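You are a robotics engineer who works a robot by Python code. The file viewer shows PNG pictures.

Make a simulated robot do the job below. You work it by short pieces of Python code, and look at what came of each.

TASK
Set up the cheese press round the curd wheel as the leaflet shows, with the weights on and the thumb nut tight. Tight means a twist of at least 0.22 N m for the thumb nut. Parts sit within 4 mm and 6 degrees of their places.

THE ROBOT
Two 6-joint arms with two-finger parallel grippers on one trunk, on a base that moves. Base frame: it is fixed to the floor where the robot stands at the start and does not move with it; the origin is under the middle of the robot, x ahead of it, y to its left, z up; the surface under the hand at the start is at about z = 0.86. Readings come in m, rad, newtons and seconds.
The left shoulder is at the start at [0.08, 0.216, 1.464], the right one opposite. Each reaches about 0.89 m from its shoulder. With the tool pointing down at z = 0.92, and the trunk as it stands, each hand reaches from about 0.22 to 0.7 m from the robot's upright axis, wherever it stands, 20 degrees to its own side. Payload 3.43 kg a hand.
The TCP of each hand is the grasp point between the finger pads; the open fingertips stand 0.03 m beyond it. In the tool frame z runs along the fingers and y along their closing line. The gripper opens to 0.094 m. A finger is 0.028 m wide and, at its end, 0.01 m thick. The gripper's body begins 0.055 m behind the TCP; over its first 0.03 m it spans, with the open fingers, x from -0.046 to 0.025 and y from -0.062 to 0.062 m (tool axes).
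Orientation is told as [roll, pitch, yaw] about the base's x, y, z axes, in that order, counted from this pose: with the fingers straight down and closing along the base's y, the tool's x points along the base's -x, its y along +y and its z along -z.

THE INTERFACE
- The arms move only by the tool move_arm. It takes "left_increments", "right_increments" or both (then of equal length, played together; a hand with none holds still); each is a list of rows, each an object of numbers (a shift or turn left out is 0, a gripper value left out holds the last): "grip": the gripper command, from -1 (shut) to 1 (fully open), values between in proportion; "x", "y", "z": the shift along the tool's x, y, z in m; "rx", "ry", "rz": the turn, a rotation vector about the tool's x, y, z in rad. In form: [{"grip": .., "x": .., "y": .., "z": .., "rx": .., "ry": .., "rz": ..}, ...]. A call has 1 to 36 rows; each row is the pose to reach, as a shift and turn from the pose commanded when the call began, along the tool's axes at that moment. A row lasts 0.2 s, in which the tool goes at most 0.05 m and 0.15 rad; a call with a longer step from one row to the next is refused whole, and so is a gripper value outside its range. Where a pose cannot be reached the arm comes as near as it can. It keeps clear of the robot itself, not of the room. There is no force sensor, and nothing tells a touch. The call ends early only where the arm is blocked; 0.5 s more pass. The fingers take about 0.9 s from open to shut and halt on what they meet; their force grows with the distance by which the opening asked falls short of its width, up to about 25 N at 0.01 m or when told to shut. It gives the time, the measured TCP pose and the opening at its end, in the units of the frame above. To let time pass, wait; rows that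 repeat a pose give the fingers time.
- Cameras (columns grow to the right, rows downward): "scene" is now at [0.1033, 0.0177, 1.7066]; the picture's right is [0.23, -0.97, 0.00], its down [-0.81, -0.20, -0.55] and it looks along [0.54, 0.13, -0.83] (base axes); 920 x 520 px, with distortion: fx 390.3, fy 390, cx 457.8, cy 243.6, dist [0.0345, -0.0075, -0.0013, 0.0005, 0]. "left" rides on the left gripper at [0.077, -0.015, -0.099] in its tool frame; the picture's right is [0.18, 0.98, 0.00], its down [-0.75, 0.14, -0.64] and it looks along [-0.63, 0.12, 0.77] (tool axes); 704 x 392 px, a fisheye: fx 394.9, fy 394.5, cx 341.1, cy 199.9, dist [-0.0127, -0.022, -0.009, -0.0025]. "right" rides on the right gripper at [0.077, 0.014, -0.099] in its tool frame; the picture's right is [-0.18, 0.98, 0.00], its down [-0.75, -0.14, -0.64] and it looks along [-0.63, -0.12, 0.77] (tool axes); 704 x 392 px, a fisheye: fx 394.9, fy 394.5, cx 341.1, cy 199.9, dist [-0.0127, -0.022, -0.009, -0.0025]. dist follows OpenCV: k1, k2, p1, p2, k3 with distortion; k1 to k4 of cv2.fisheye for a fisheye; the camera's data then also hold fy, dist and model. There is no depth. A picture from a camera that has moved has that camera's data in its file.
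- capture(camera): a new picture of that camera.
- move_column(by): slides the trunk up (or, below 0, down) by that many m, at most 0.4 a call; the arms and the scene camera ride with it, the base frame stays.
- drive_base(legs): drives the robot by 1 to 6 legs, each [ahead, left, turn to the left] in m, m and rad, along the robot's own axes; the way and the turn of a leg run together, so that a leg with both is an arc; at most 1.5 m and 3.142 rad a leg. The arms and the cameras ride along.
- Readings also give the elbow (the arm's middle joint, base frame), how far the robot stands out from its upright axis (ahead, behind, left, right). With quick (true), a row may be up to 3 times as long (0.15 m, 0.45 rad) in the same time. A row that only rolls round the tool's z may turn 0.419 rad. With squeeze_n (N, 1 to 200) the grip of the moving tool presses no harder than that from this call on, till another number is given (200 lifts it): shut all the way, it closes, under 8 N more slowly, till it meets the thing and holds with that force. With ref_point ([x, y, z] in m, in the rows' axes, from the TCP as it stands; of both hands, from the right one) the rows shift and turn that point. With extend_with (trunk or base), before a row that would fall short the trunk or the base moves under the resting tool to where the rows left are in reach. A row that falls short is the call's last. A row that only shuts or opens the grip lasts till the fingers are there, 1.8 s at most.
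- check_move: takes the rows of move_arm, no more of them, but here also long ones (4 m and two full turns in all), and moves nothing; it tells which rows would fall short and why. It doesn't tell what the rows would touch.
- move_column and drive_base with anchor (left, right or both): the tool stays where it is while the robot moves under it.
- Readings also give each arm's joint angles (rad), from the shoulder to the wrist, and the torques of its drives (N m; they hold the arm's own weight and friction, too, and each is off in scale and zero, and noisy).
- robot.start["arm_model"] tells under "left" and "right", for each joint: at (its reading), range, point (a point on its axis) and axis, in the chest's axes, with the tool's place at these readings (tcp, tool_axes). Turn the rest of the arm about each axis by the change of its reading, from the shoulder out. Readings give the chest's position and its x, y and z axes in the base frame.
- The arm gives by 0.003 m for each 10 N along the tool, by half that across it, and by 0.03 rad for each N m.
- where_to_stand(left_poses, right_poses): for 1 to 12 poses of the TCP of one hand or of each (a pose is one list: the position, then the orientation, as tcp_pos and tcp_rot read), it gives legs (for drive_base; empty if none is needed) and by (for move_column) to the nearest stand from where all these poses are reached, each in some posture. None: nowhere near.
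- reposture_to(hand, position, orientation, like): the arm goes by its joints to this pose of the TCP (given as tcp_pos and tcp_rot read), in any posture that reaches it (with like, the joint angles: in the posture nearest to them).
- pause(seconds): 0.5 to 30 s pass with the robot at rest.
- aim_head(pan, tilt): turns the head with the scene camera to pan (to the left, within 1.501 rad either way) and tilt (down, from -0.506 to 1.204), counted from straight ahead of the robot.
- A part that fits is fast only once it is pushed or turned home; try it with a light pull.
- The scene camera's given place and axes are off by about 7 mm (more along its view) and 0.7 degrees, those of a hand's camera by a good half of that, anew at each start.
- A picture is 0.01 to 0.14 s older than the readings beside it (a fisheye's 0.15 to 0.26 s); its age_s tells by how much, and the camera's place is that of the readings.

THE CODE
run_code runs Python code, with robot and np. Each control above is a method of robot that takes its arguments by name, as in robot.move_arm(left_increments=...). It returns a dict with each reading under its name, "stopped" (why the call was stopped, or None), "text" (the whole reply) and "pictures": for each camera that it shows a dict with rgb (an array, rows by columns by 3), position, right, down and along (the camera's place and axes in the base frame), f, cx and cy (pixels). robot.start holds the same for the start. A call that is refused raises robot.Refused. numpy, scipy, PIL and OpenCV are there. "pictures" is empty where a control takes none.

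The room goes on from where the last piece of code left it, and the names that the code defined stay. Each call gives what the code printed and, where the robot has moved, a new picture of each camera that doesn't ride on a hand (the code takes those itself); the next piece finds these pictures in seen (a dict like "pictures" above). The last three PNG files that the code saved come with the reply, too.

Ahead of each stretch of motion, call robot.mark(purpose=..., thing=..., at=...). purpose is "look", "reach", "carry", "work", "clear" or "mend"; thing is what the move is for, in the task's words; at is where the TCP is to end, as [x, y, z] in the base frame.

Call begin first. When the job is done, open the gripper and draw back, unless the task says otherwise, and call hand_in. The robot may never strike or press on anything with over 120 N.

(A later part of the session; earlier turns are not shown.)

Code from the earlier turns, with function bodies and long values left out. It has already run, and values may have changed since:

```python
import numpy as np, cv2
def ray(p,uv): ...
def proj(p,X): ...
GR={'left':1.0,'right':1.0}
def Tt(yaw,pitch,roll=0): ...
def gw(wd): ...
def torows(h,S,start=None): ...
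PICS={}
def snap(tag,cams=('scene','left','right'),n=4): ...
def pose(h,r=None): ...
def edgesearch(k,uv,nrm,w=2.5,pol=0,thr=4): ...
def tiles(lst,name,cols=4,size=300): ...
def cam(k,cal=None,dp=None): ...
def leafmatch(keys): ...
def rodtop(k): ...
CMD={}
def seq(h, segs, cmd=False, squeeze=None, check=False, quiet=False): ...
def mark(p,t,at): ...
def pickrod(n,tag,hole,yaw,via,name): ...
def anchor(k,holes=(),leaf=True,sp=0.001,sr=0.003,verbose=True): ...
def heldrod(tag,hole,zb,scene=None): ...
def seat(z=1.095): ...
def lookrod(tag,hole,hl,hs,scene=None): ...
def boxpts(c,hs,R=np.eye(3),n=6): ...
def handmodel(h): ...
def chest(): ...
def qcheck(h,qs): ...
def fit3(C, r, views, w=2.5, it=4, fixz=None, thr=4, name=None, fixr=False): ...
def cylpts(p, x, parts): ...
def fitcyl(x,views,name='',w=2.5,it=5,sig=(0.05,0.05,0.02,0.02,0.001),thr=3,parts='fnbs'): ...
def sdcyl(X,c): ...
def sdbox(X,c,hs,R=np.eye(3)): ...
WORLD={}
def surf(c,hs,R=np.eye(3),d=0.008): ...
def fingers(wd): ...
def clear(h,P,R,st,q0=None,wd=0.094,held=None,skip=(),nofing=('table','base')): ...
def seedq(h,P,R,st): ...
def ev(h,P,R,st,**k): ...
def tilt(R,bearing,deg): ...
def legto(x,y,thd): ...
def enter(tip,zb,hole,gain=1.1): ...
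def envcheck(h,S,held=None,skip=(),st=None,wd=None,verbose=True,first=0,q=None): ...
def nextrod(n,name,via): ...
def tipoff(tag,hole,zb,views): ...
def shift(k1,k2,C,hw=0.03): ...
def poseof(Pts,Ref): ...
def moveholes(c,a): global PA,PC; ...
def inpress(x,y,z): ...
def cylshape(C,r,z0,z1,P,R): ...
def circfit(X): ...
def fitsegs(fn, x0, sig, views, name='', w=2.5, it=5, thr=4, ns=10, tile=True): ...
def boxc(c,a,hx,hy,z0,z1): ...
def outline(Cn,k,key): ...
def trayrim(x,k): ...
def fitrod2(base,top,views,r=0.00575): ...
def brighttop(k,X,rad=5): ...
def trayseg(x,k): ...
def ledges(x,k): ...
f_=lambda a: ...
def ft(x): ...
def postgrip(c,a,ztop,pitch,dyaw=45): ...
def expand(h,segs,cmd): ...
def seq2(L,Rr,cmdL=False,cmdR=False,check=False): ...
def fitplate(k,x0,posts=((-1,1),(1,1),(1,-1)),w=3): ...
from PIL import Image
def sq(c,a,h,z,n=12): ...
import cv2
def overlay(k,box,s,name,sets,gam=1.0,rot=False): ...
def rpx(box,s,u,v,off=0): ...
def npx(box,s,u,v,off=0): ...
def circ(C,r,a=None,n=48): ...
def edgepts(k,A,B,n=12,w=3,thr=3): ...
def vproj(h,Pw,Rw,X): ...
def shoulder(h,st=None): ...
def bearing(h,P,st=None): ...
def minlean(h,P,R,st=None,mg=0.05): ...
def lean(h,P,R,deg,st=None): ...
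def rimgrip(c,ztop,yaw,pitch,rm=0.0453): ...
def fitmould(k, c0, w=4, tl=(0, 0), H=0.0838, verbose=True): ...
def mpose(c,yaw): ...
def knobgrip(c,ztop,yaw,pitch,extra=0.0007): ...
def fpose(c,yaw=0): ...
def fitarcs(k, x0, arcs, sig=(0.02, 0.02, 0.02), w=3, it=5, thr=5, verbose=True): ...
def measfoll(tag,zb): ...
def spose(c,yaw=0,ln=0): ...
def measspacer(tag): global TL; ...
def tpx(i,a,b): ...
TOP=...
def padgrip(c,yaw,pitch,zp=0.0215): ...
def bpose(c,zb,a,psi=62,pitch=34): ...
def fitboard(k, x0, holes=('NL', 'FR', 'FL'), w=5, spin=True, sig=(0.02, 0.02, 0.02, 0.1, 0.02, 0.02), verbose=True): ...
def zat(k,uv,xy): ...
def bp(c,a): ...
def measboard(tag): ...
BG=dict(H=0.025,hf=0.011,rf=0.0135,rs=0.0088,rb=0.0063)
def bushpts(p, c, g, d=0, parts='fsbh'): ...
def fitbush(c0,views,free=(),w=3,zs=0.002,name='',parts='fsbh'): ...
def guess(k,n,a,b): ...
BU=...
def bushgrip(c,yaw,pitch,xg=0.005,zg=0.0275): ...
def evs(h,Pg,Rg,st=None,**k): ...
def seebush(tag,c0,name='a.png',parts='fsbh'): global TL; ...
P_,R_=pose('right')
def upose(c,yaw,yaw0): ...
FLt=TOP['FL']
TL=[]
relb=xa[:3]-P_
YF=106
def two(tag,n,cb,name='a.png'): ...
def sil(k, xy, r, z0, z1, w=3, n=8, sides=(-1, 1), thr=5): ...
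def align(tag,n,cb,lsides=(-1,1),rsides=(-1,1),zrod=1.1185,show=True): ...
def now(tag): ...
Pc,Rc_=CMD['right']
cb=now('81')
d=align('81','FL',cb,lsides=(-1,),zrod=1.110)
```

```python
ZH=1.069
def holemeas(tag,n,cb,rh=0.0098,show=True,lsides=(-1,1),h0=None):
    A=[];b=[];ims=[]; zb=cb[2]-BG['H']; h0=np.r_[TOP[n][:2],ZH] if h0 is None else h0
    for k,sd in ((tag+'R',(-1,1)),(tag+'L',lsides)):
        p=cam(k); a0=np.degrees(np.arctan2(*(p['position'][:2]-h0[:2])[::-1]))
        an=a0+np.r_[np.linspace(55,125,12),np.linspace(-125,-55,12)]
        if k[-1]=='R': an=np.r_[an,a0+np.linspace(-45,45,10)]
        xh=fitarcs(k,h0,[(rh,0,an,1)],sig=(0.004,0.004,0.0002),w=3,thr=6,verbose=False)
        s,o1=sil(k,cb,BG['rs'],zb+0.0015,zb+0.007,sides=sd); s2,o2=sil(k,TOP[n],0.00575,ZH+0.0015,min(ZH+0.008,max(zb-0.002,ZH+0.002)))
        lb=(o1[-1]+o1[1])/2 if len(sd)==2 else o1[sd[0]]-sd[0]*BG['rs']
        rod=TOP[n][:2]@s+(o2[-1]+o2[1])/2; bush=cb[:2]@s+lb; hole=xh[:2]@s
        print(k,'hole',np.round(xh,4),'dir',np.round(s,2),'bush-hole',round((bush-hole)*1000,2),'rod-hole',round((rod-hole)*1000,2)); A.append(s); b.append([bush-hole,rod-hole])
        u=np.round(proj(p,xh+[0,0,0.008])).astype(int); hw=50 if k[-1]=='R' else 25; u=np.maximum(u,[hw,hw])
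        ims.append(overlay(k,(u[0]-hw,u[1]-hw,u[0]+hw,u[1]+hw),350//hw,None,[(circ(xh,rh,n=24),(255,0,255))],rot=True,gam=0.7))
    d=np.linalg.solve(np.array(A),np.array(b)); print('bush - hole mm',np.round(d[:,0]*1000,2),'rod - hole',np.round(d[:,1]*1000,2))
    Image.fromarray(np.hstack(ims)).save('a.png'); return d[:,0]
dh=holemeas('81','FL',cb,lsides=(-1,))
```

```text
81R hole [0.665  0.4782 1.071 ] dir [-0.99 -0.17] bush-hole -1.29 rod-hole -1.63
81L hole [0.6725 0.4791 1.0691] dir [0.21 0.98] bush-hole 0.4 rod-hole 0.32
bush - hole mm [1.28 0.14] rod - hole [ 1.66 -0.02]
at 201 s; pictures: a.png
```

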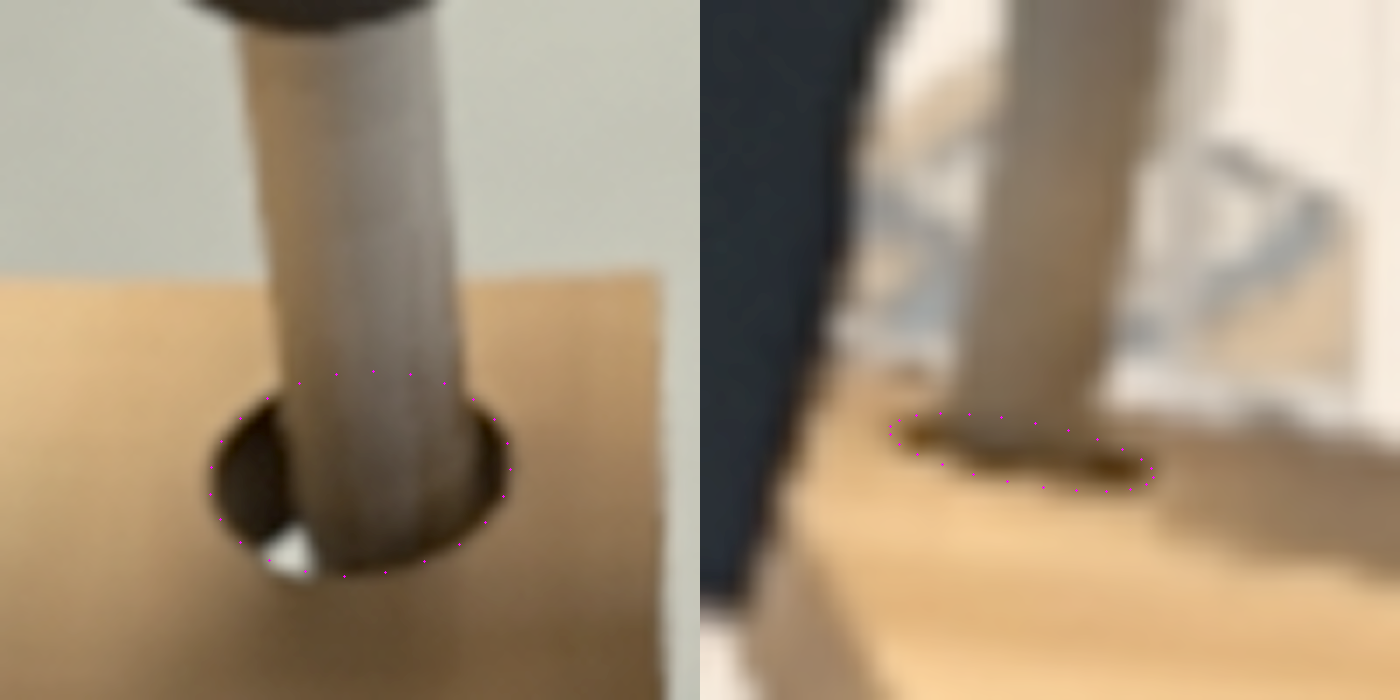

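```python
Pc,Rc_=CMD['right']
seq('right',[('p',[(Pc+[-0.0011,0,-0.02],Rc_),(Pc+[-0.0011,0,-0.0395],Rc_)],dict(v=0.012,blend=0.005)),('w',1)],cmd=True)
cb=now('82'); print(cb); dh=holemeas('82','FL',cb,rh=0.01)
```

```text
right 6 rows t 202.4 at [0.669  0.4685 1.119 ] err mm [ 1.5 -0.2  0.1] rot mrad [-2.2  1.7 -6.2] w 0.0273 tq [-0.71, 19.86, -0.21, 6.65, 0.49, -0.14, -0.01] chest z 1.5028
[0.6658 0.4793 1.0981]
82R hole [0.6651 0.4802 1.069 ] dir [-0.99 -0.16] bush-hole -0.89 rod-hole nan
82L hole [0.6721 0.4792 1.069 ] dir [0.2  0.98] bush-hole 0.61 rod-hole nan
bush - hole mm [0.82 0.45] rod - hole [nan nan]
at 202 s; pictures: scene, a.png
```

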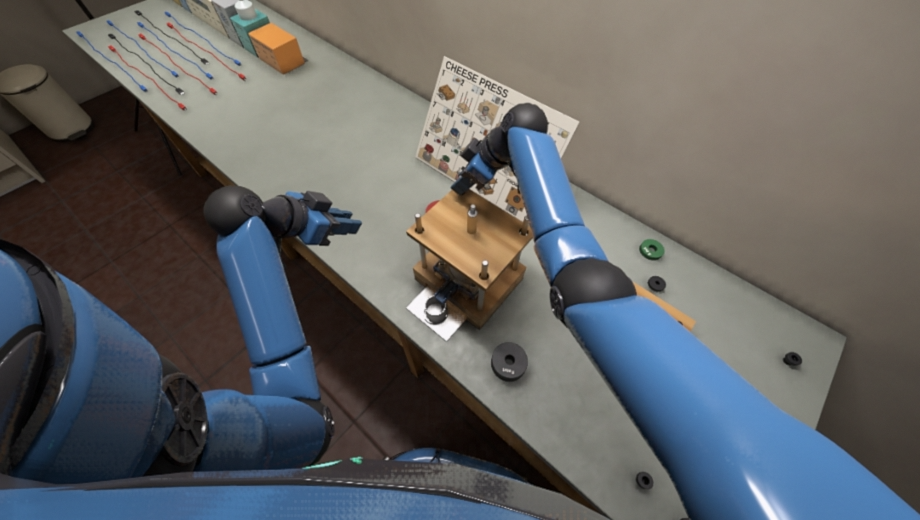

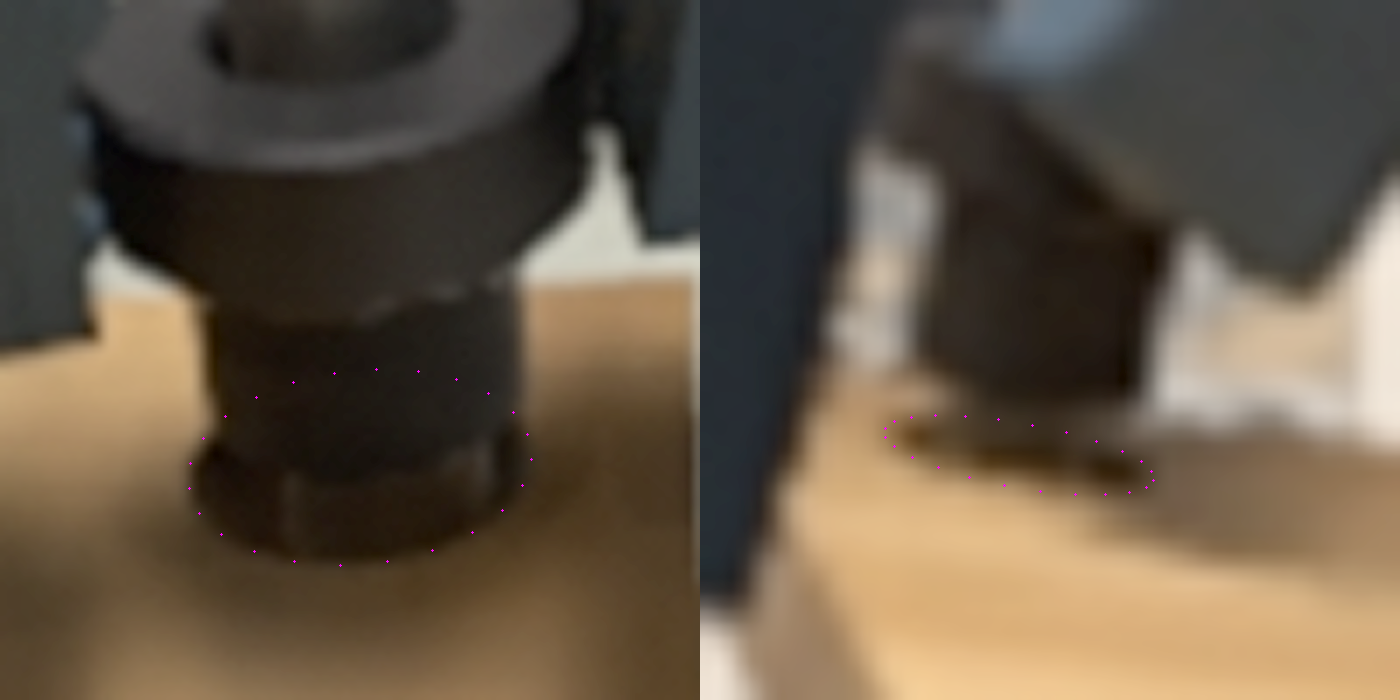

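```python
def rodhole(k,n,rh=0.0099):
    p=cam(k); h0=np.r_[TOP[n][:2],ZH]; a0=np.degrees(np.arctan2(*(p['position'][:2]-h0[:2])[::-1]))
    an=a0+np.r_[np.linspace(55,125,12),np.linspace(-125,-55,12)]
    if k[-1]!='L': an=np.r_[an,a0+np.linspace(-45,45,10)]
    xh=fitarcs(k,h0,[(rh,0,an,1)],sig=(0.004,0.004,0.0005),w=3 if k[-1]!='S' else 1.5,thr=6,verbose=False)
    s,o2=sil(k,TOP[n],0.00575,ZH+(0.008 if k[-1]!='L' else 0.004),ZH+0.022,w=3 if k[-1]!='S' else 1.5)
    v=TOP[n][:2]@s+(o2[-1]+o2[1])/2-xh[:2]@s
    u=proj(p,xh+[0,0,0.004]); TL.append((k,u,0.02/np.linalg.norm(xh-p['position'])*400,proj(p,circ(xh,rh,n=20)),k+n))
    print(k,n,'dir',np.round(s,2),'rod-hole',round(v*1000,2),'rod w',round((o2[1]-o2[-1])*1000,2)); return s,v
TL=[]; M={}
for k,n in (('74R','NL'),('74R','FR'),('81R','FL'),('79L','FL'),('79L','NL'),('79L','FR'),('79L','NR'),('74L','NR'),('75S','FL'),('75S','NL'),('75S','FR'),('75S','NR')):
    M.setdefault(n,[]).append(rodhole(k,n))
tiles(TL,'a.png',6,280)
for n in M:
    A=np.array([m[0] for m in M[n]]); b=np.array([m[1] for m in M[n]]); ok=np.isfinite(b); print(n,np.round(np.linalg.lstsq(A[ok],b[ok],rcond=None)[0]*1000,2))
```

```text
74R NL dir [-1.    0.03] rod-hole -1.56 rod w 11.66
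74R FR dir [-0.21  0.98] rod-hole 0.22 rod w 11.7
81R FL dir [-0.99 -0.17] rod-hole -1.61 rod w 11.76
79L FL dir [0.2  0.98] rod-hole 0.64 rod w 11.28
79L NL dir [0.31 0.95] rod-hole 1.61 rod w 11.58
79L FR dir [0.54 0.84] rod-hole 0.19 rod w 11.66
79L NR dir [0.71 0.7 ] rod-hole 1.12 rod w 11.48
74L NR dir [0.73 0.68] rod-hole 0.95 rod w 11.54
75S FL dir [-0.65  0.76] rod-hole -0.92 rod w 11.53
75S NL dir [-0.77  0.64] rod-hole -0.44 rod w 11.81
75S FR dir [-0.42  0.91] rod-hole 0.39 rod w 12.97
75S NR dir [-0.54  0.84] rod-hole 0.42 rod w 12.33
NL [1.57 1.18]
FR [-0.14  0.29]
FL [1.64 0.26]
NR [0.58 0.89]
at 202 s; pictures: a.png
```

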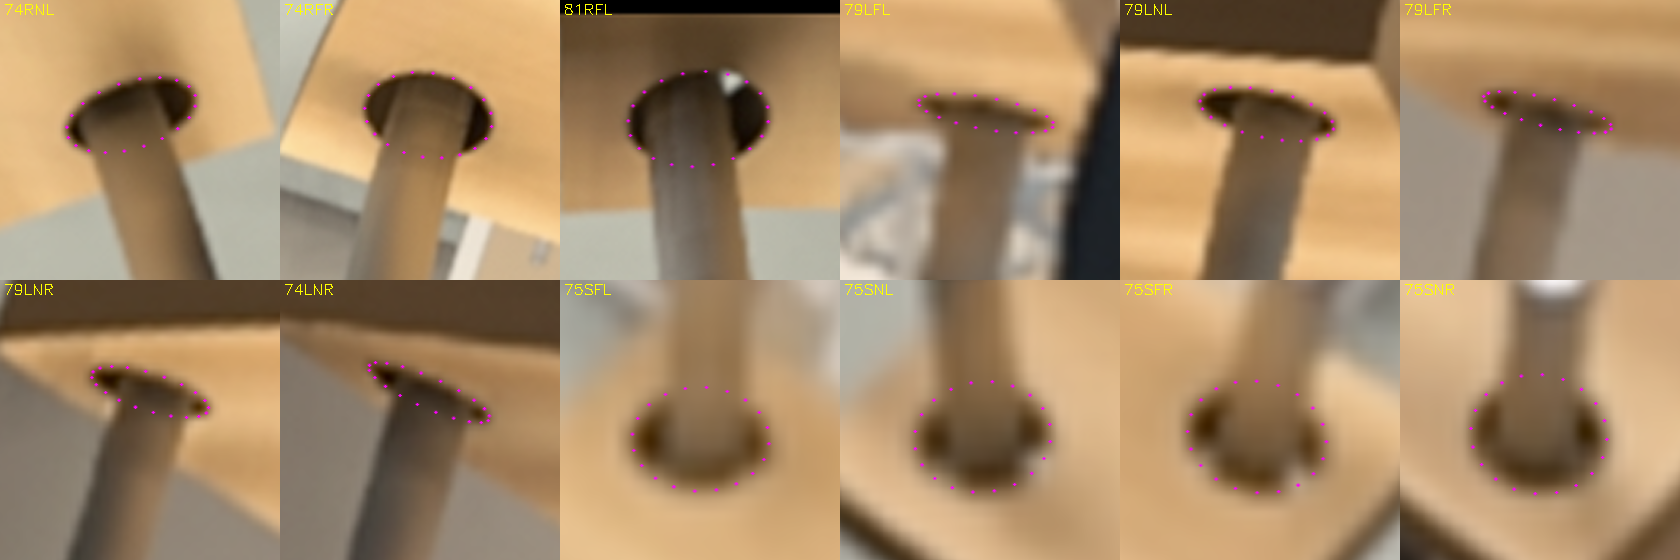

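```python
Pc,Rc_=CMD['right']
seq('right',[('p',[(Pc+[-0.001,-0.0003,-0.003],Rc_)],dict(v=0.003)),('w',1)],cmd=True)
cb=now('83'); print(cb); dh=holemeas('83','FL',cb,rh=0.0099)
for t in ('79','81','82','83'):
    for k in (t+'L',):
        s,o=sil(k,TOP['FL'],0.00575,1.108,1.116) if t!='81' else sil(k,TOP['FL'],0.00575,1.095,1.108); s2,o2=sil(k,TOP['NL'],0.00575,1.10,1.115); print(k,np.round([o[-1]*1000,o[1]*1000],2),np.round([o2[-1]*1000,o2[1]*1000],2))
a=overlay('82R',(280,30,420,230),4,None,[],rot=True,gam=0.6); b=overlay('83R',(280,30,420,230),4,None,[],rot=True,gam=0.6); Image.fromarray(np.hstack([a,b])).save('b.png')
```

```text
right 4 rows t 203.3 at [0.6685 0.469  1.118 ] err mm [2.  0.6 2.1] rot mrad [-0.7  0.  -7.8] w 0.0273 tq [-1.65, 19.55, -0.35, 6.05, 0.66, -0.34, -0.02] chest z 1.5037
[0.6653 0.4798 1.0971]
83R hole [0.6645 0.4809 1.069 ] dir [-0.99 -0.16] bush-hole -1.2 rod-hole nan
83L hole [0.6725 0.4789 1.069 ] dir [0.2  0.98] bush-hole 0.58 rod-hole nan
bush - hole mm [1.16 0.35] rod - hole [nan nan]
79L [-4.96  6.6 ] [-5.36  6.14]
81L [-4.9   7.19] [-4.61  6.92]
82L [-5.64  7.54] [-4.6   6.96]
83L [-7.06  7.49] [-4.7   6.72]
at 203 s; pictures: scene, a.png, b.png
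```

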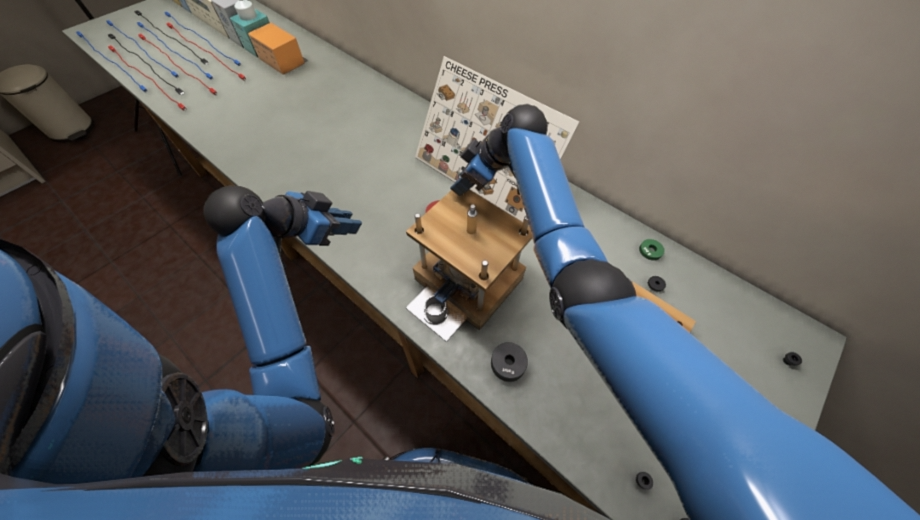

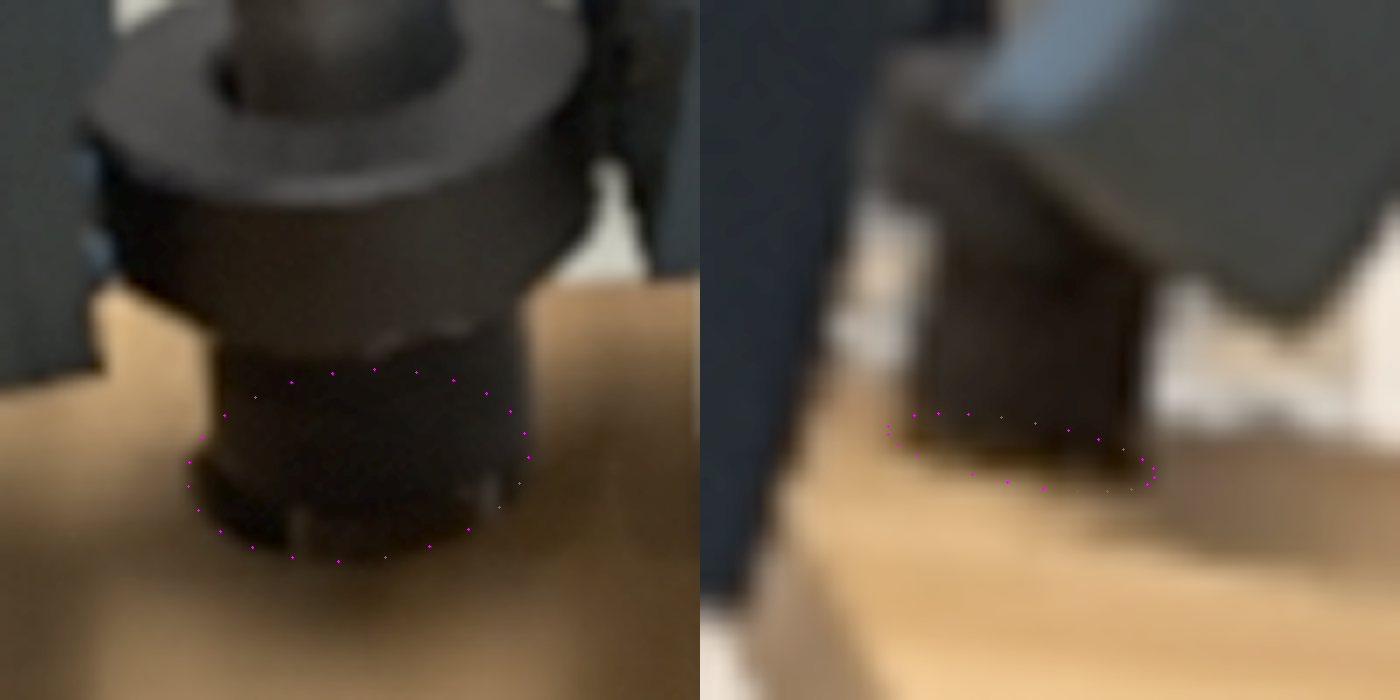

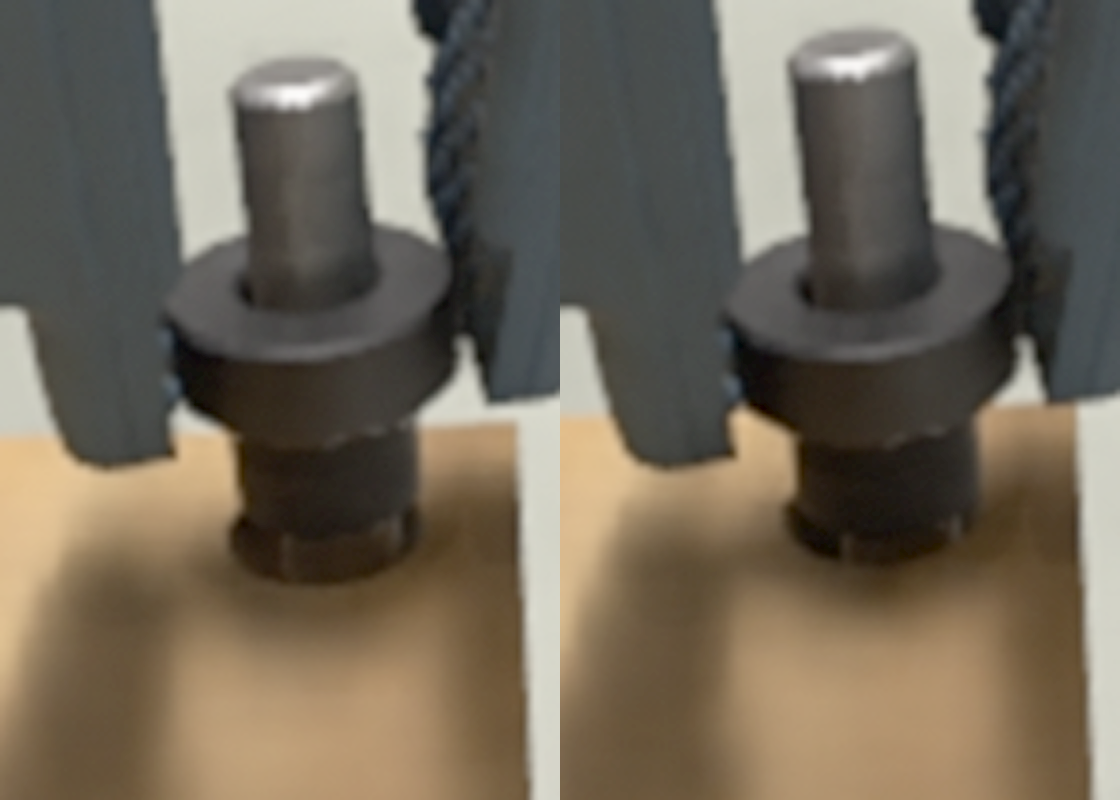

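```python
snap('83',('scene',)); anchor('83S')
xb3,_=fitboard('83S',(0.5988,0.3934,1.069,0.024,0,0),holes=('NL','NR','FR'),w=2,sig=(0.02,0.02,0.0005,0.1,0.01,0.01))
xb3,_=fitboard('75S',(0.5988,0.3934,1.069,0.024,0,0),holes=('NL','NR','FR'),w=2,sig=(0.02,0.02,0.0005,0.1,0.01,0.01))
def pshift(k1,k2,u,hw):
    a=cv2.cvtColor(PICS[k1]['rgb'],cv2.COLOR_RGB2GRAY).astype(np.float32); b=cv2.cvtColor(PICS[k2]['rgb'],cv2.COLOR_RGB2GRAY).astype(np.float32)
    u=np.round(u).astype(int); m=np.zeros(a.shape,np.uint8); m[max(u[1]-hw,0):u[1]+hw,max(u[0]-hw,0):u[0]+hw]=1
    W=np.eye(2,3,dtype=np.float32); cc,W=cv2.findTransformECC(a,b,W,cv2.MOTION_TRANSLATION,(3,100,1e-6),m,1); return np.round(W[:,2],2)
for nm,X in dict(boardNL=(0.508,0.496,1.062),boardNR=(0.513,0.287,1.062),stud=(0.599,0.3935,1.135),NLtop=TOP['NL'],NRtop=TOP['NR'],leaf=(0.86,0.5,0.93)).items():
    u=proj(cam('79L'),X); print(nm,[pshift('79L',t+'L',u,12).tolist() for t in ('80','81','82','83')])
overlay('83S',(420,130,540,250),8,'a.png',[],gam=0.7)
overlay('83L',(0,100,300,280),4,'b.png',[],gam=0.7,rot=True);
```

```text
83S anchored on 8 [] [ 0.1  0.1  0.  -0.3  0.2  0. ] res px 0.04
83S [ 0.5999  0.3938  1.0693  0.0271  0.0033 -0.0075] rms 0.3 [18 18 16]
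75S [ 0.5985  0.3929  1.0716  0.0267  0.0014 -0.0037] rms 0.18 [18 18 18]
boardNL [[0.10000000149011612, -0.20000000298023224], [-0.6800000071525574, -0.6100000143051147], [-0.3799999952316284, -1.2999999523162842], [-0.5699999928474426, -1.4299999475479126]]
boardNR [[-0.8999999761581421, -0.9399999976158142], [-1.340000033378601, -1.5], [-1.2599999904632568, -1.6699999570846558], [-1.399999976158142, -1.6799999475479126]]
stud [[-0.46000000834465027, 0.2199999988079071], [-0.9800000190734863, -0.4000000059604645], [-1.399999976158142, -2.1700000762939453], [-1.6299999952316284, -1.7799999713897705]]
NLtop [[0.05999999865889549, 0.2199999988079071], [-0.9200000166893005, -0.44999998807907104], [-0.6600000262260437, -0.8100000023841858], [-0.7699999809265137, -0.8199999928474426]]
NRtop [[-1.2100000381469727, -0.6299999952316284], [-1.6799999475479126, -1.159999966621399], [-1.5, -1.3300000429153442], [-1.7300000190734863, -1.2899999618530273]]
leaf [[-0.4300000071525574, 0.03999999910593033], [-0.6800000071525574, 0.10999999940395355], [-0.5099999904632568, 0.05999999865889549], [-0.5799999833106995, 0.07999999821186066]]
at 203 s; pictures: a.png, b.png
```

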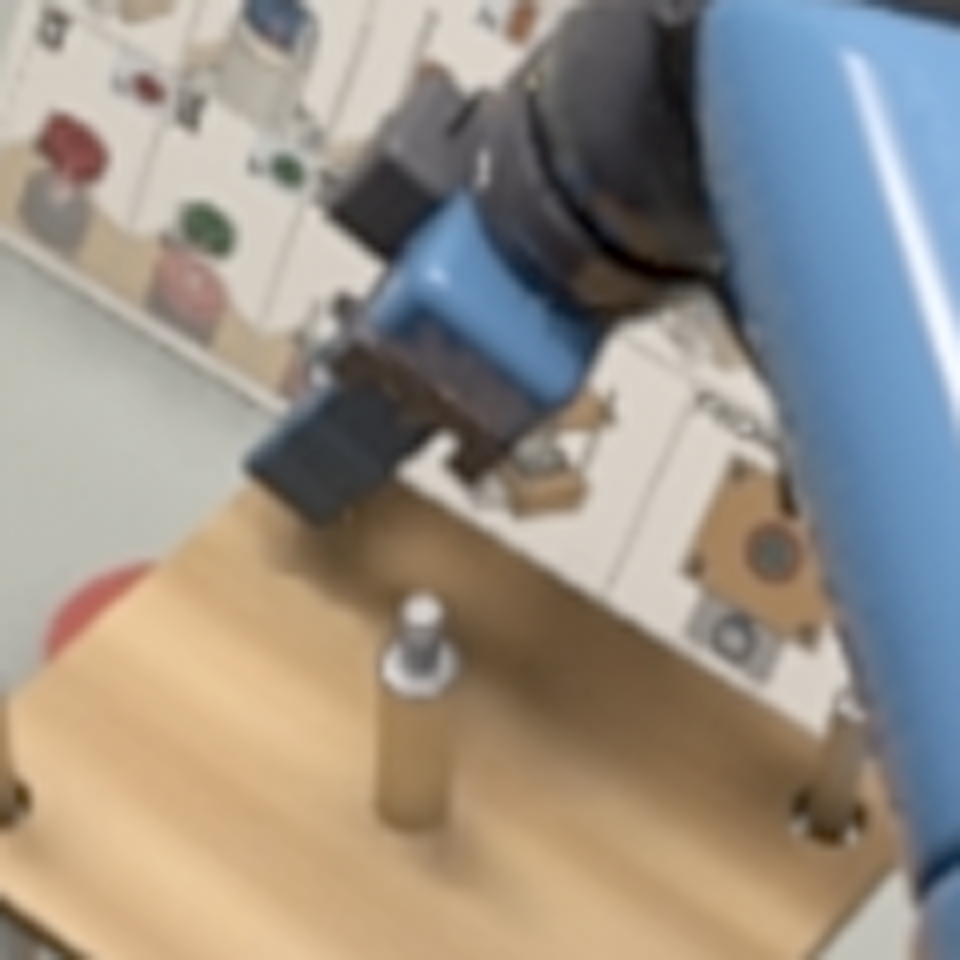

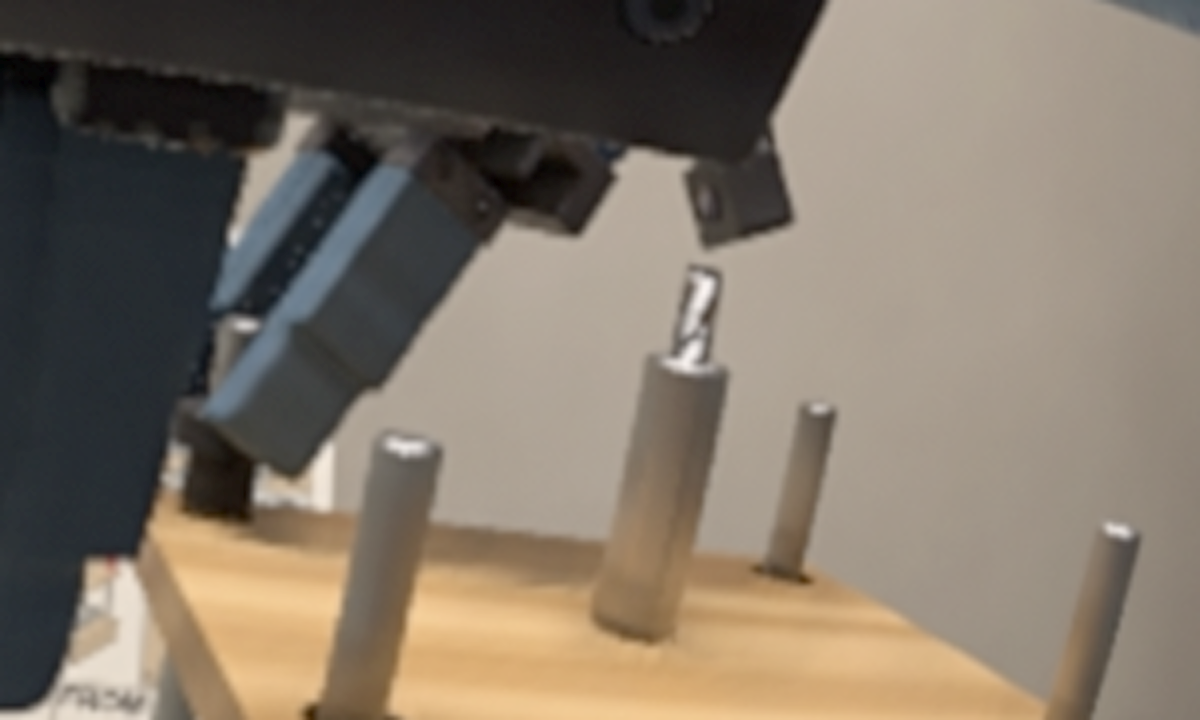

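```python
Pc,Rc_=CMD['right']
seq('right',[('p',[(Pc+[0.0007,0.0002,-0.0045],Rc_)],dict(v=0.002)),('w',1)],cmd=True)
cb=now('84'); print(cb); snap('84',('scene',))
for nm,X in dict(boardNL=(0.508,0.496,1.062),boardNR=(0.513,0.287,1.062),stud=(0.599,0.3935,1.135),NLtop=TOP['NL'],NRtop=TOP['NR']).items():
    u=proj(cam('79L'),X); print(nm,pshift('83L','84L',u,12))
a=overlay('84R',(280,30,420,200),5,None,[],rot=True,gam=0.6); b=overlay('84L',(205,135,275,220),10,None,[],rot=True,gam=0.6); Image.fromarray(np.hstack([a,b])).save('b.png')
```

```text
right 5 rows t 204.5 at [0.6699 0.4684 1.1133] err mm [ 2.7 -0.2  1.9] rot mrad [ 0.9 -0.9 -5.9] w 0.0273 tq [-0.66, 19.07, -0.06, 6.14, 0.59, -0.62, -0.1] chest z 1.5037
[0.6667 0.4793 1.0924]
boardNL [ 0.11 -0.  ]
boardNR [0.02 0.03]
stud [ 0.16 -0.02]
NLtop [-0.32 -0.25]
NRtop [ 0.06 -0.03]
at 205 s; pictures: scene, b.png
```

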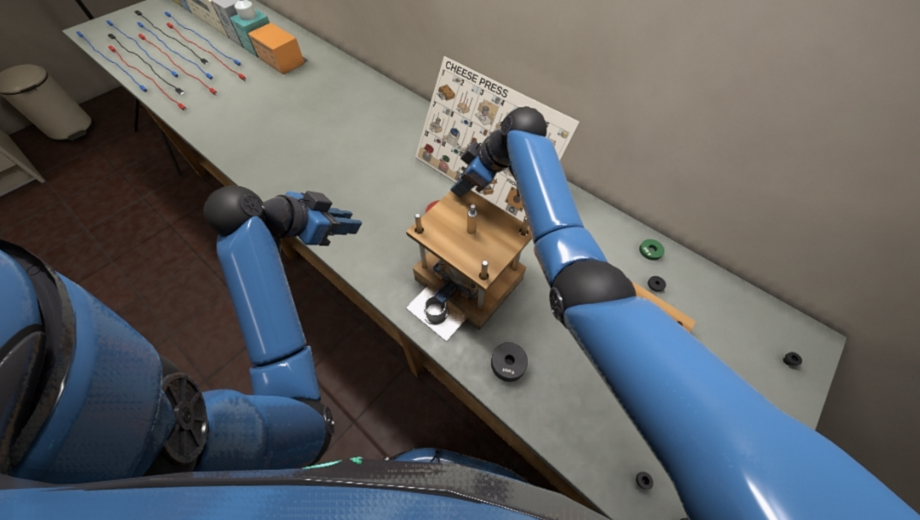

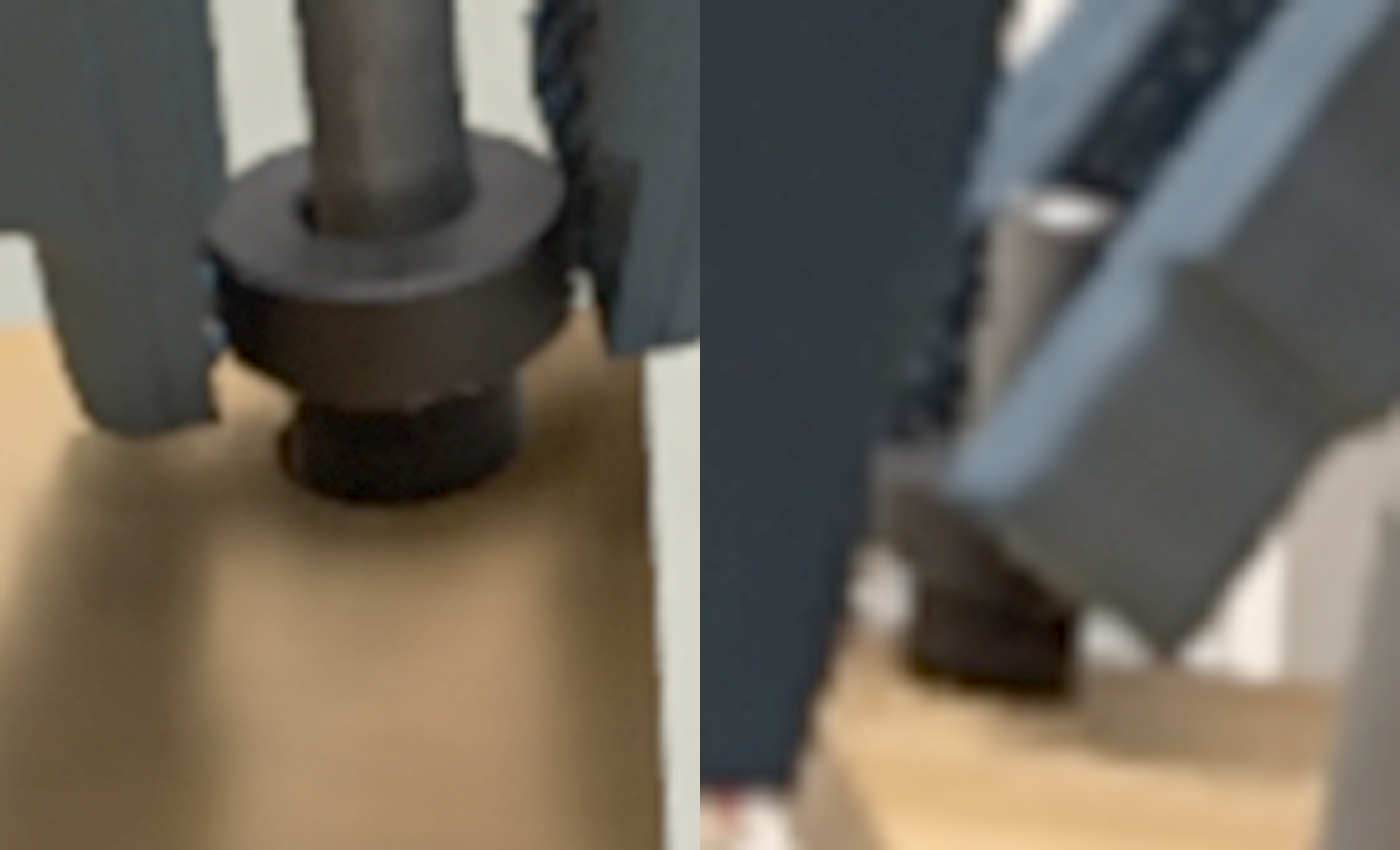

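```python
Pc,Rc_=CMD['right']
seq('right',[('p',[(Pc+[0.0032,0.0006,-0.0045],Rc_)],dict(v=0.002)),('w',1)],cmd=True)
cb=now('85'); print(cb)
for nm,X in dict(boardNL=(0.508,0.496,1.062),boardNR=(0.513,0.287,1.062),stud=(0.599,0.3935,1.135),NLtop=TOP['NL'],NRtop=TOP['NR']).items():
    u=proj(cam('79L'),X); print(nm,pshift('83L','85L',u,12))
a=overlay('85R',(280,30,420,200),5,None,[],rot=True,gam=0.6); b=overlay('85L',(205,135,275,220),10,None,[],rot=True,gam=0.6); Image.fromarray(np.hstack([a,b])).save('b.png')
```

```text
right 5 rows t 205.7 at [0.6692 0.4684 1.1054] err mm [-1.1 -0.8 -1.5] rot mrad [-4.7  4.2 -4.7] w 0.0273 tq [0.06, 22.47, -0.29, 7.51, 0.27, 0.43, -0.02] chest z 1.503
[0.6659 0.4792 1.0844]
boardNL [0.28 0.17]
boardNR [0.28 0.14]
stud [ 0.67 -0.02]
NLtop [-0.42 -0.56]
NRtop [ 0.41 -0.15]
at 206 s; pictures: scene, b.png
```

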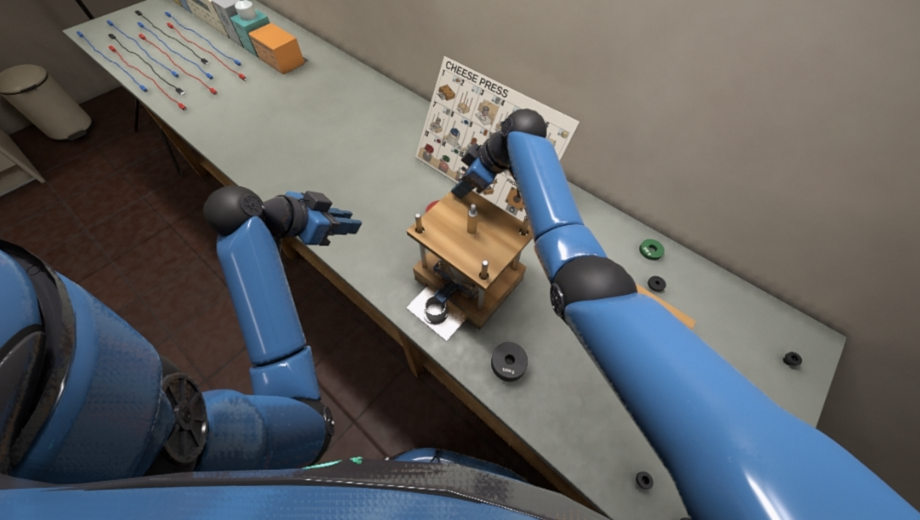

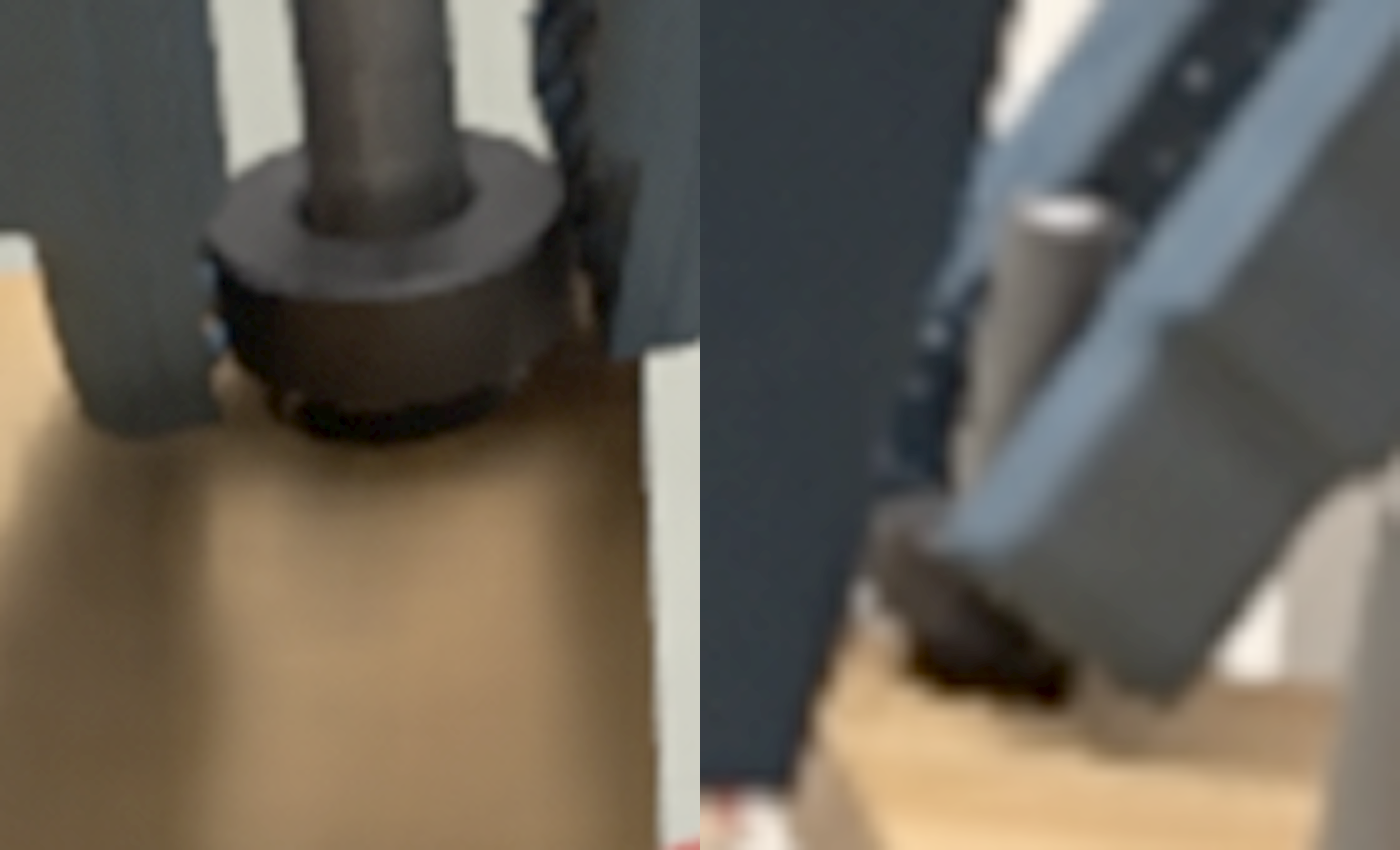

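```python
Pc,Rc_=CMD['right']
seq('right',[('p',[(Pc+[0.0007,0.0001,-0.002],Rc_)],dict(v=0.002)),('w',1)],cmd=True)
cb=now('86'); print(cb)
mark('clear','bush',Pc+[0,0,0.06])
seq('right',[('g',gw(0.04)),('w',1)],cmd=True)
cb=now('87')
a=overlay('86R',(280,30,420,200),4,None,[],rot=True,gam=0.6); c=overlay('87R',(280,30,420,200),4,None,[],rot=True,gam=0.6); b=overlay('87L',(205,135,275,220),8,None,[],rot=True,gam=0.6); Image.fromarray(np.hstack([a,c,b])).save('b.png')
TL=[]
for n in ('NL','FR','NR'): rodhole('87L',n)
```

```text
right 4 rows t 206.8 at [0.6703 0.4693 1.1053] err mm [-0.7 -0.   0.4] rot mrad [-4.1  4.5 -5. ] w 0.0273 tq [0.01, 22.44, -0.42, 7.15, 0.37, 0.47, 0.0] chest z 1.503
[0.667  0.4801 1.0844]
right 2 rows t 207.8 at [0.6701 0.468  1.1054] err mm [-0.9 -1.3  0.5] rot mrad [-2.2  1.9  3.9] w 0.04 tq [-0.14, 21.69, -0.28, 7.39, 0.46, 0.32, -0.04] chest z 1.503
87L NL dir [0.31 0.95] rod-hole 0.42 rod w 11.55
87L FR dir [0.54 0.84] rod-hole 1.22 rod w 11.47
87L NR dir [0.71 0.7 ] rod-hole 1.01 rod w 11.64
at 208 s; pictures: scene, b.png
```

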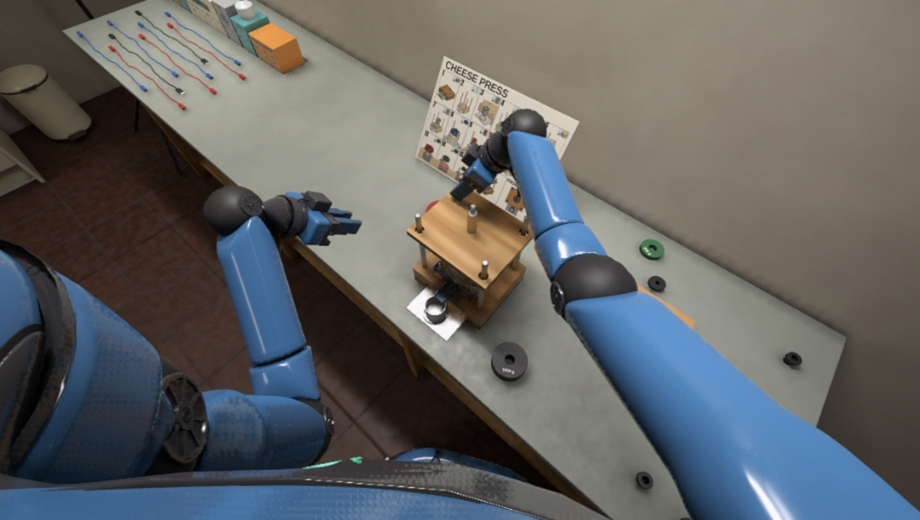

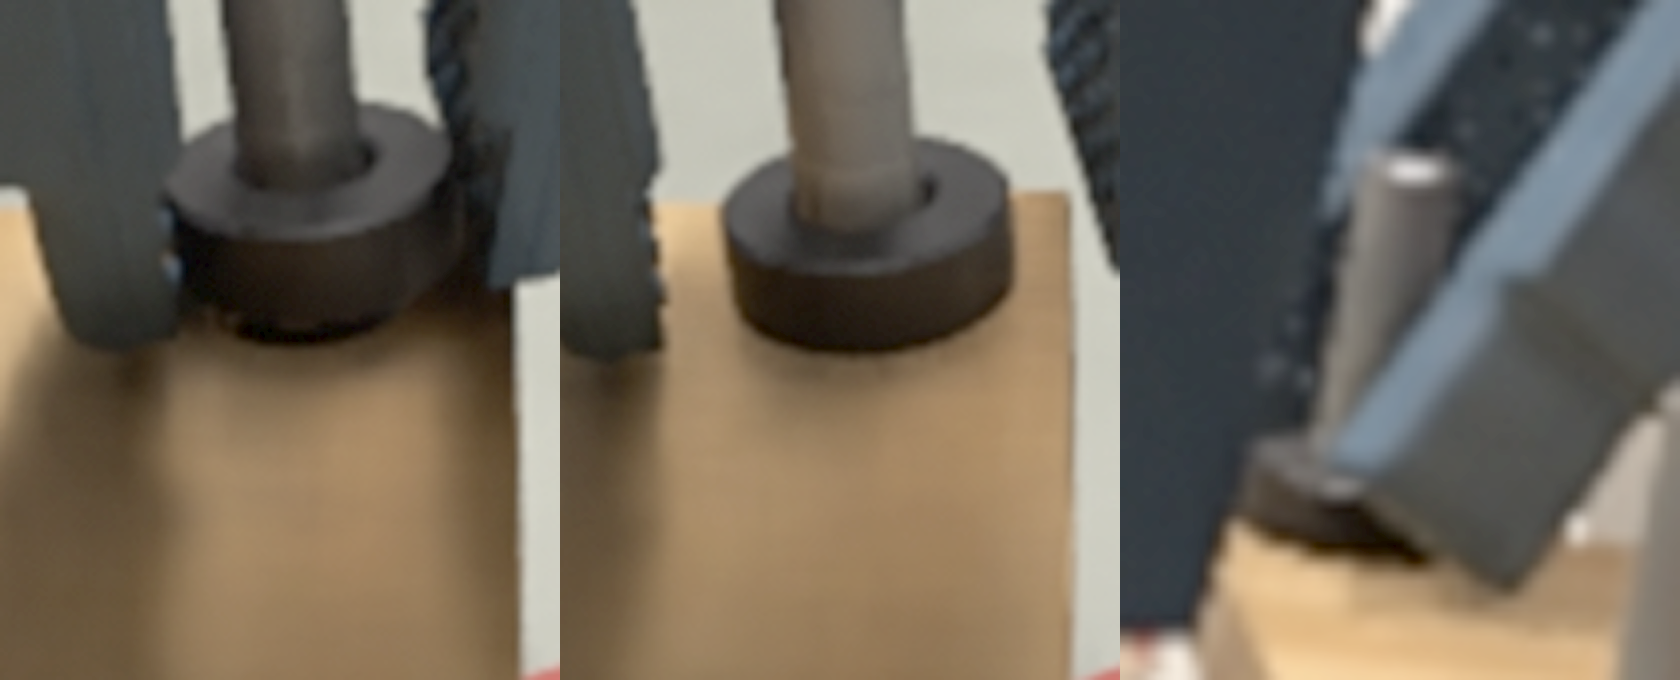

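```python
WORLD['bushFL']=('c',(*TOP['FL'][:2],1.079,0.014,1.069))
def probe(h,W):
    rows=torows(h,[(np.array(p),r,GR[h]) for p,r in W],CMD[h]); return robot.check_move(**{h+'_increments':rows})['text']
base=[(np.array([0.67,0.45,1.19]),Tt(100,31)),(np.array([0.70,0.1,1.10]),Tt(20,25)),(np.array([0.6,-0.05,1.0]),Tt(-50,20))]
for n in 'CD':
    for pitch,yaw in ((20,-100),(24,-90),(28,-90),(28,-105),(28,-120),(34,-90),(34,-105),(34,-120),(40,-90),(40,-105)):
        G,Rg=bushgrip(BU[n],yaw,pitch)
        print(n,pitch,yaw,probe('right',base+[(G+[0,0,0.06],Rg),(G,Rg)])[:150])
```

```text
C 20 -100 right hand would fall short: row 4 (row 4: the arm would meet the robot's body; short by 0.117 m and 4.381 rad; another posture of the arm reaches the
C 24 -90 right hand would fall short: row 4 (row 4: the arm would meet the robot's body; short by 0.118 m and 4.573 rad; another posture of the arm reaches the
C 28 -90 right hand would fall short: row 4 (row 4: the arm would meet the robot's body; short by 0.117 m and 4.573 rad; another posture of the arm reaches the
C 28 -105 right hand would fall short: row 4 (row 4: the arm would meet the robot's body; short by 0.115 m and 4.328 rad; another posture of the arm reaches the
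C 28 -120 right hand would fall short: row 4 (row 4: the arm would meet the robot's body; short by 0.113 m and 4.067 rad; another posture of the arm reaches the
C 34 -90 right hand would fall short: row 4 (row 4: the arm would meet the robot's body; short by 0.117 m and 4.573 rad; another posture of the arm reaches the
C 34 -105 right hand would fall short: row 4 (row 4: the arm would meet the robot's body; short by 0.114 m and 4.328 rad; another posture of the arm reaches the
C 34 -120 right hand would fall short: row 4 (row 4: the arm would meet the robot's body; short by 0.112 m and 4.084 rad; another posture of the arm reaches the
C 40 -90 right hand would fall short: row 4 (row 4: the arm would meet the robot's body; short by 0.116 m and 4.573 rad; another posture of the arm reaches the
C 40 -105 right hand would fall short: row 4 (row 4: the arm would meet the robot's body; short by 0.113 m and 4.346 rad; another posture of the arm reaches the
D 20 -100 right hand would fall short: row 4, 5 (row 4: the arm would meet the robot's body; short by 0.178 m and 4.52 rad; no clear posture reaches the last po
D 24 -90 right hand would fall short: row 4, 5 (row 4: the arm would meet the robot's body; short by 0.179 m and 4.712 rad; no clear posture reaches the last p
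D 28 -90 right hand would fall short: row 4, 5 (row 4: the arm would meet the robot's body; short by 0.178 m and 4.712 rad; no clear posture reaches the last p
D 28 -105 right hand would fall short: row 4, 5 (row 4: the arm would meet the robot's body; short by 0.176 m and 4.468 rad; no clear posture reaches the last p
D 28 -120 right hand would fall short: row 4, 5 (row 4: the arm would meet the robot's body; short by 0.174 m and 4.206 rad; no clear posture reaches the last p
D 34 -90 right hand would fall short: row 4, 5 (row 4: the arm would meet the robot's body; short by 0.177 m and 4.73 rad; no clear posture reaches the last po
D 34 -105 right hand would fall short: row 4, 5 (row 4: the arm would meet the robot's body; short by 0.175 m and 4.468 rad; no clear posture reaches the last p
D 34 -120 right hand would fall short: row 4, 5 (row 4: the arm would meet the robot's body; short by 0.173 m and 4.224 rad; another posture of the arm reaches 
D 40 -90 right hand would fall short: row 4 (row 4: the arm would meet the robot's body; short by 0.176 m and 4.712 rad; another posture of the arm reaches the
D 40 -105 right hand would fall short: row 4 (row 4: the arm would meet the robot's body; short by 0.173 m and 4.468 rad; another posture of the arm reaches the
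at 208 s; pictures: scene
```

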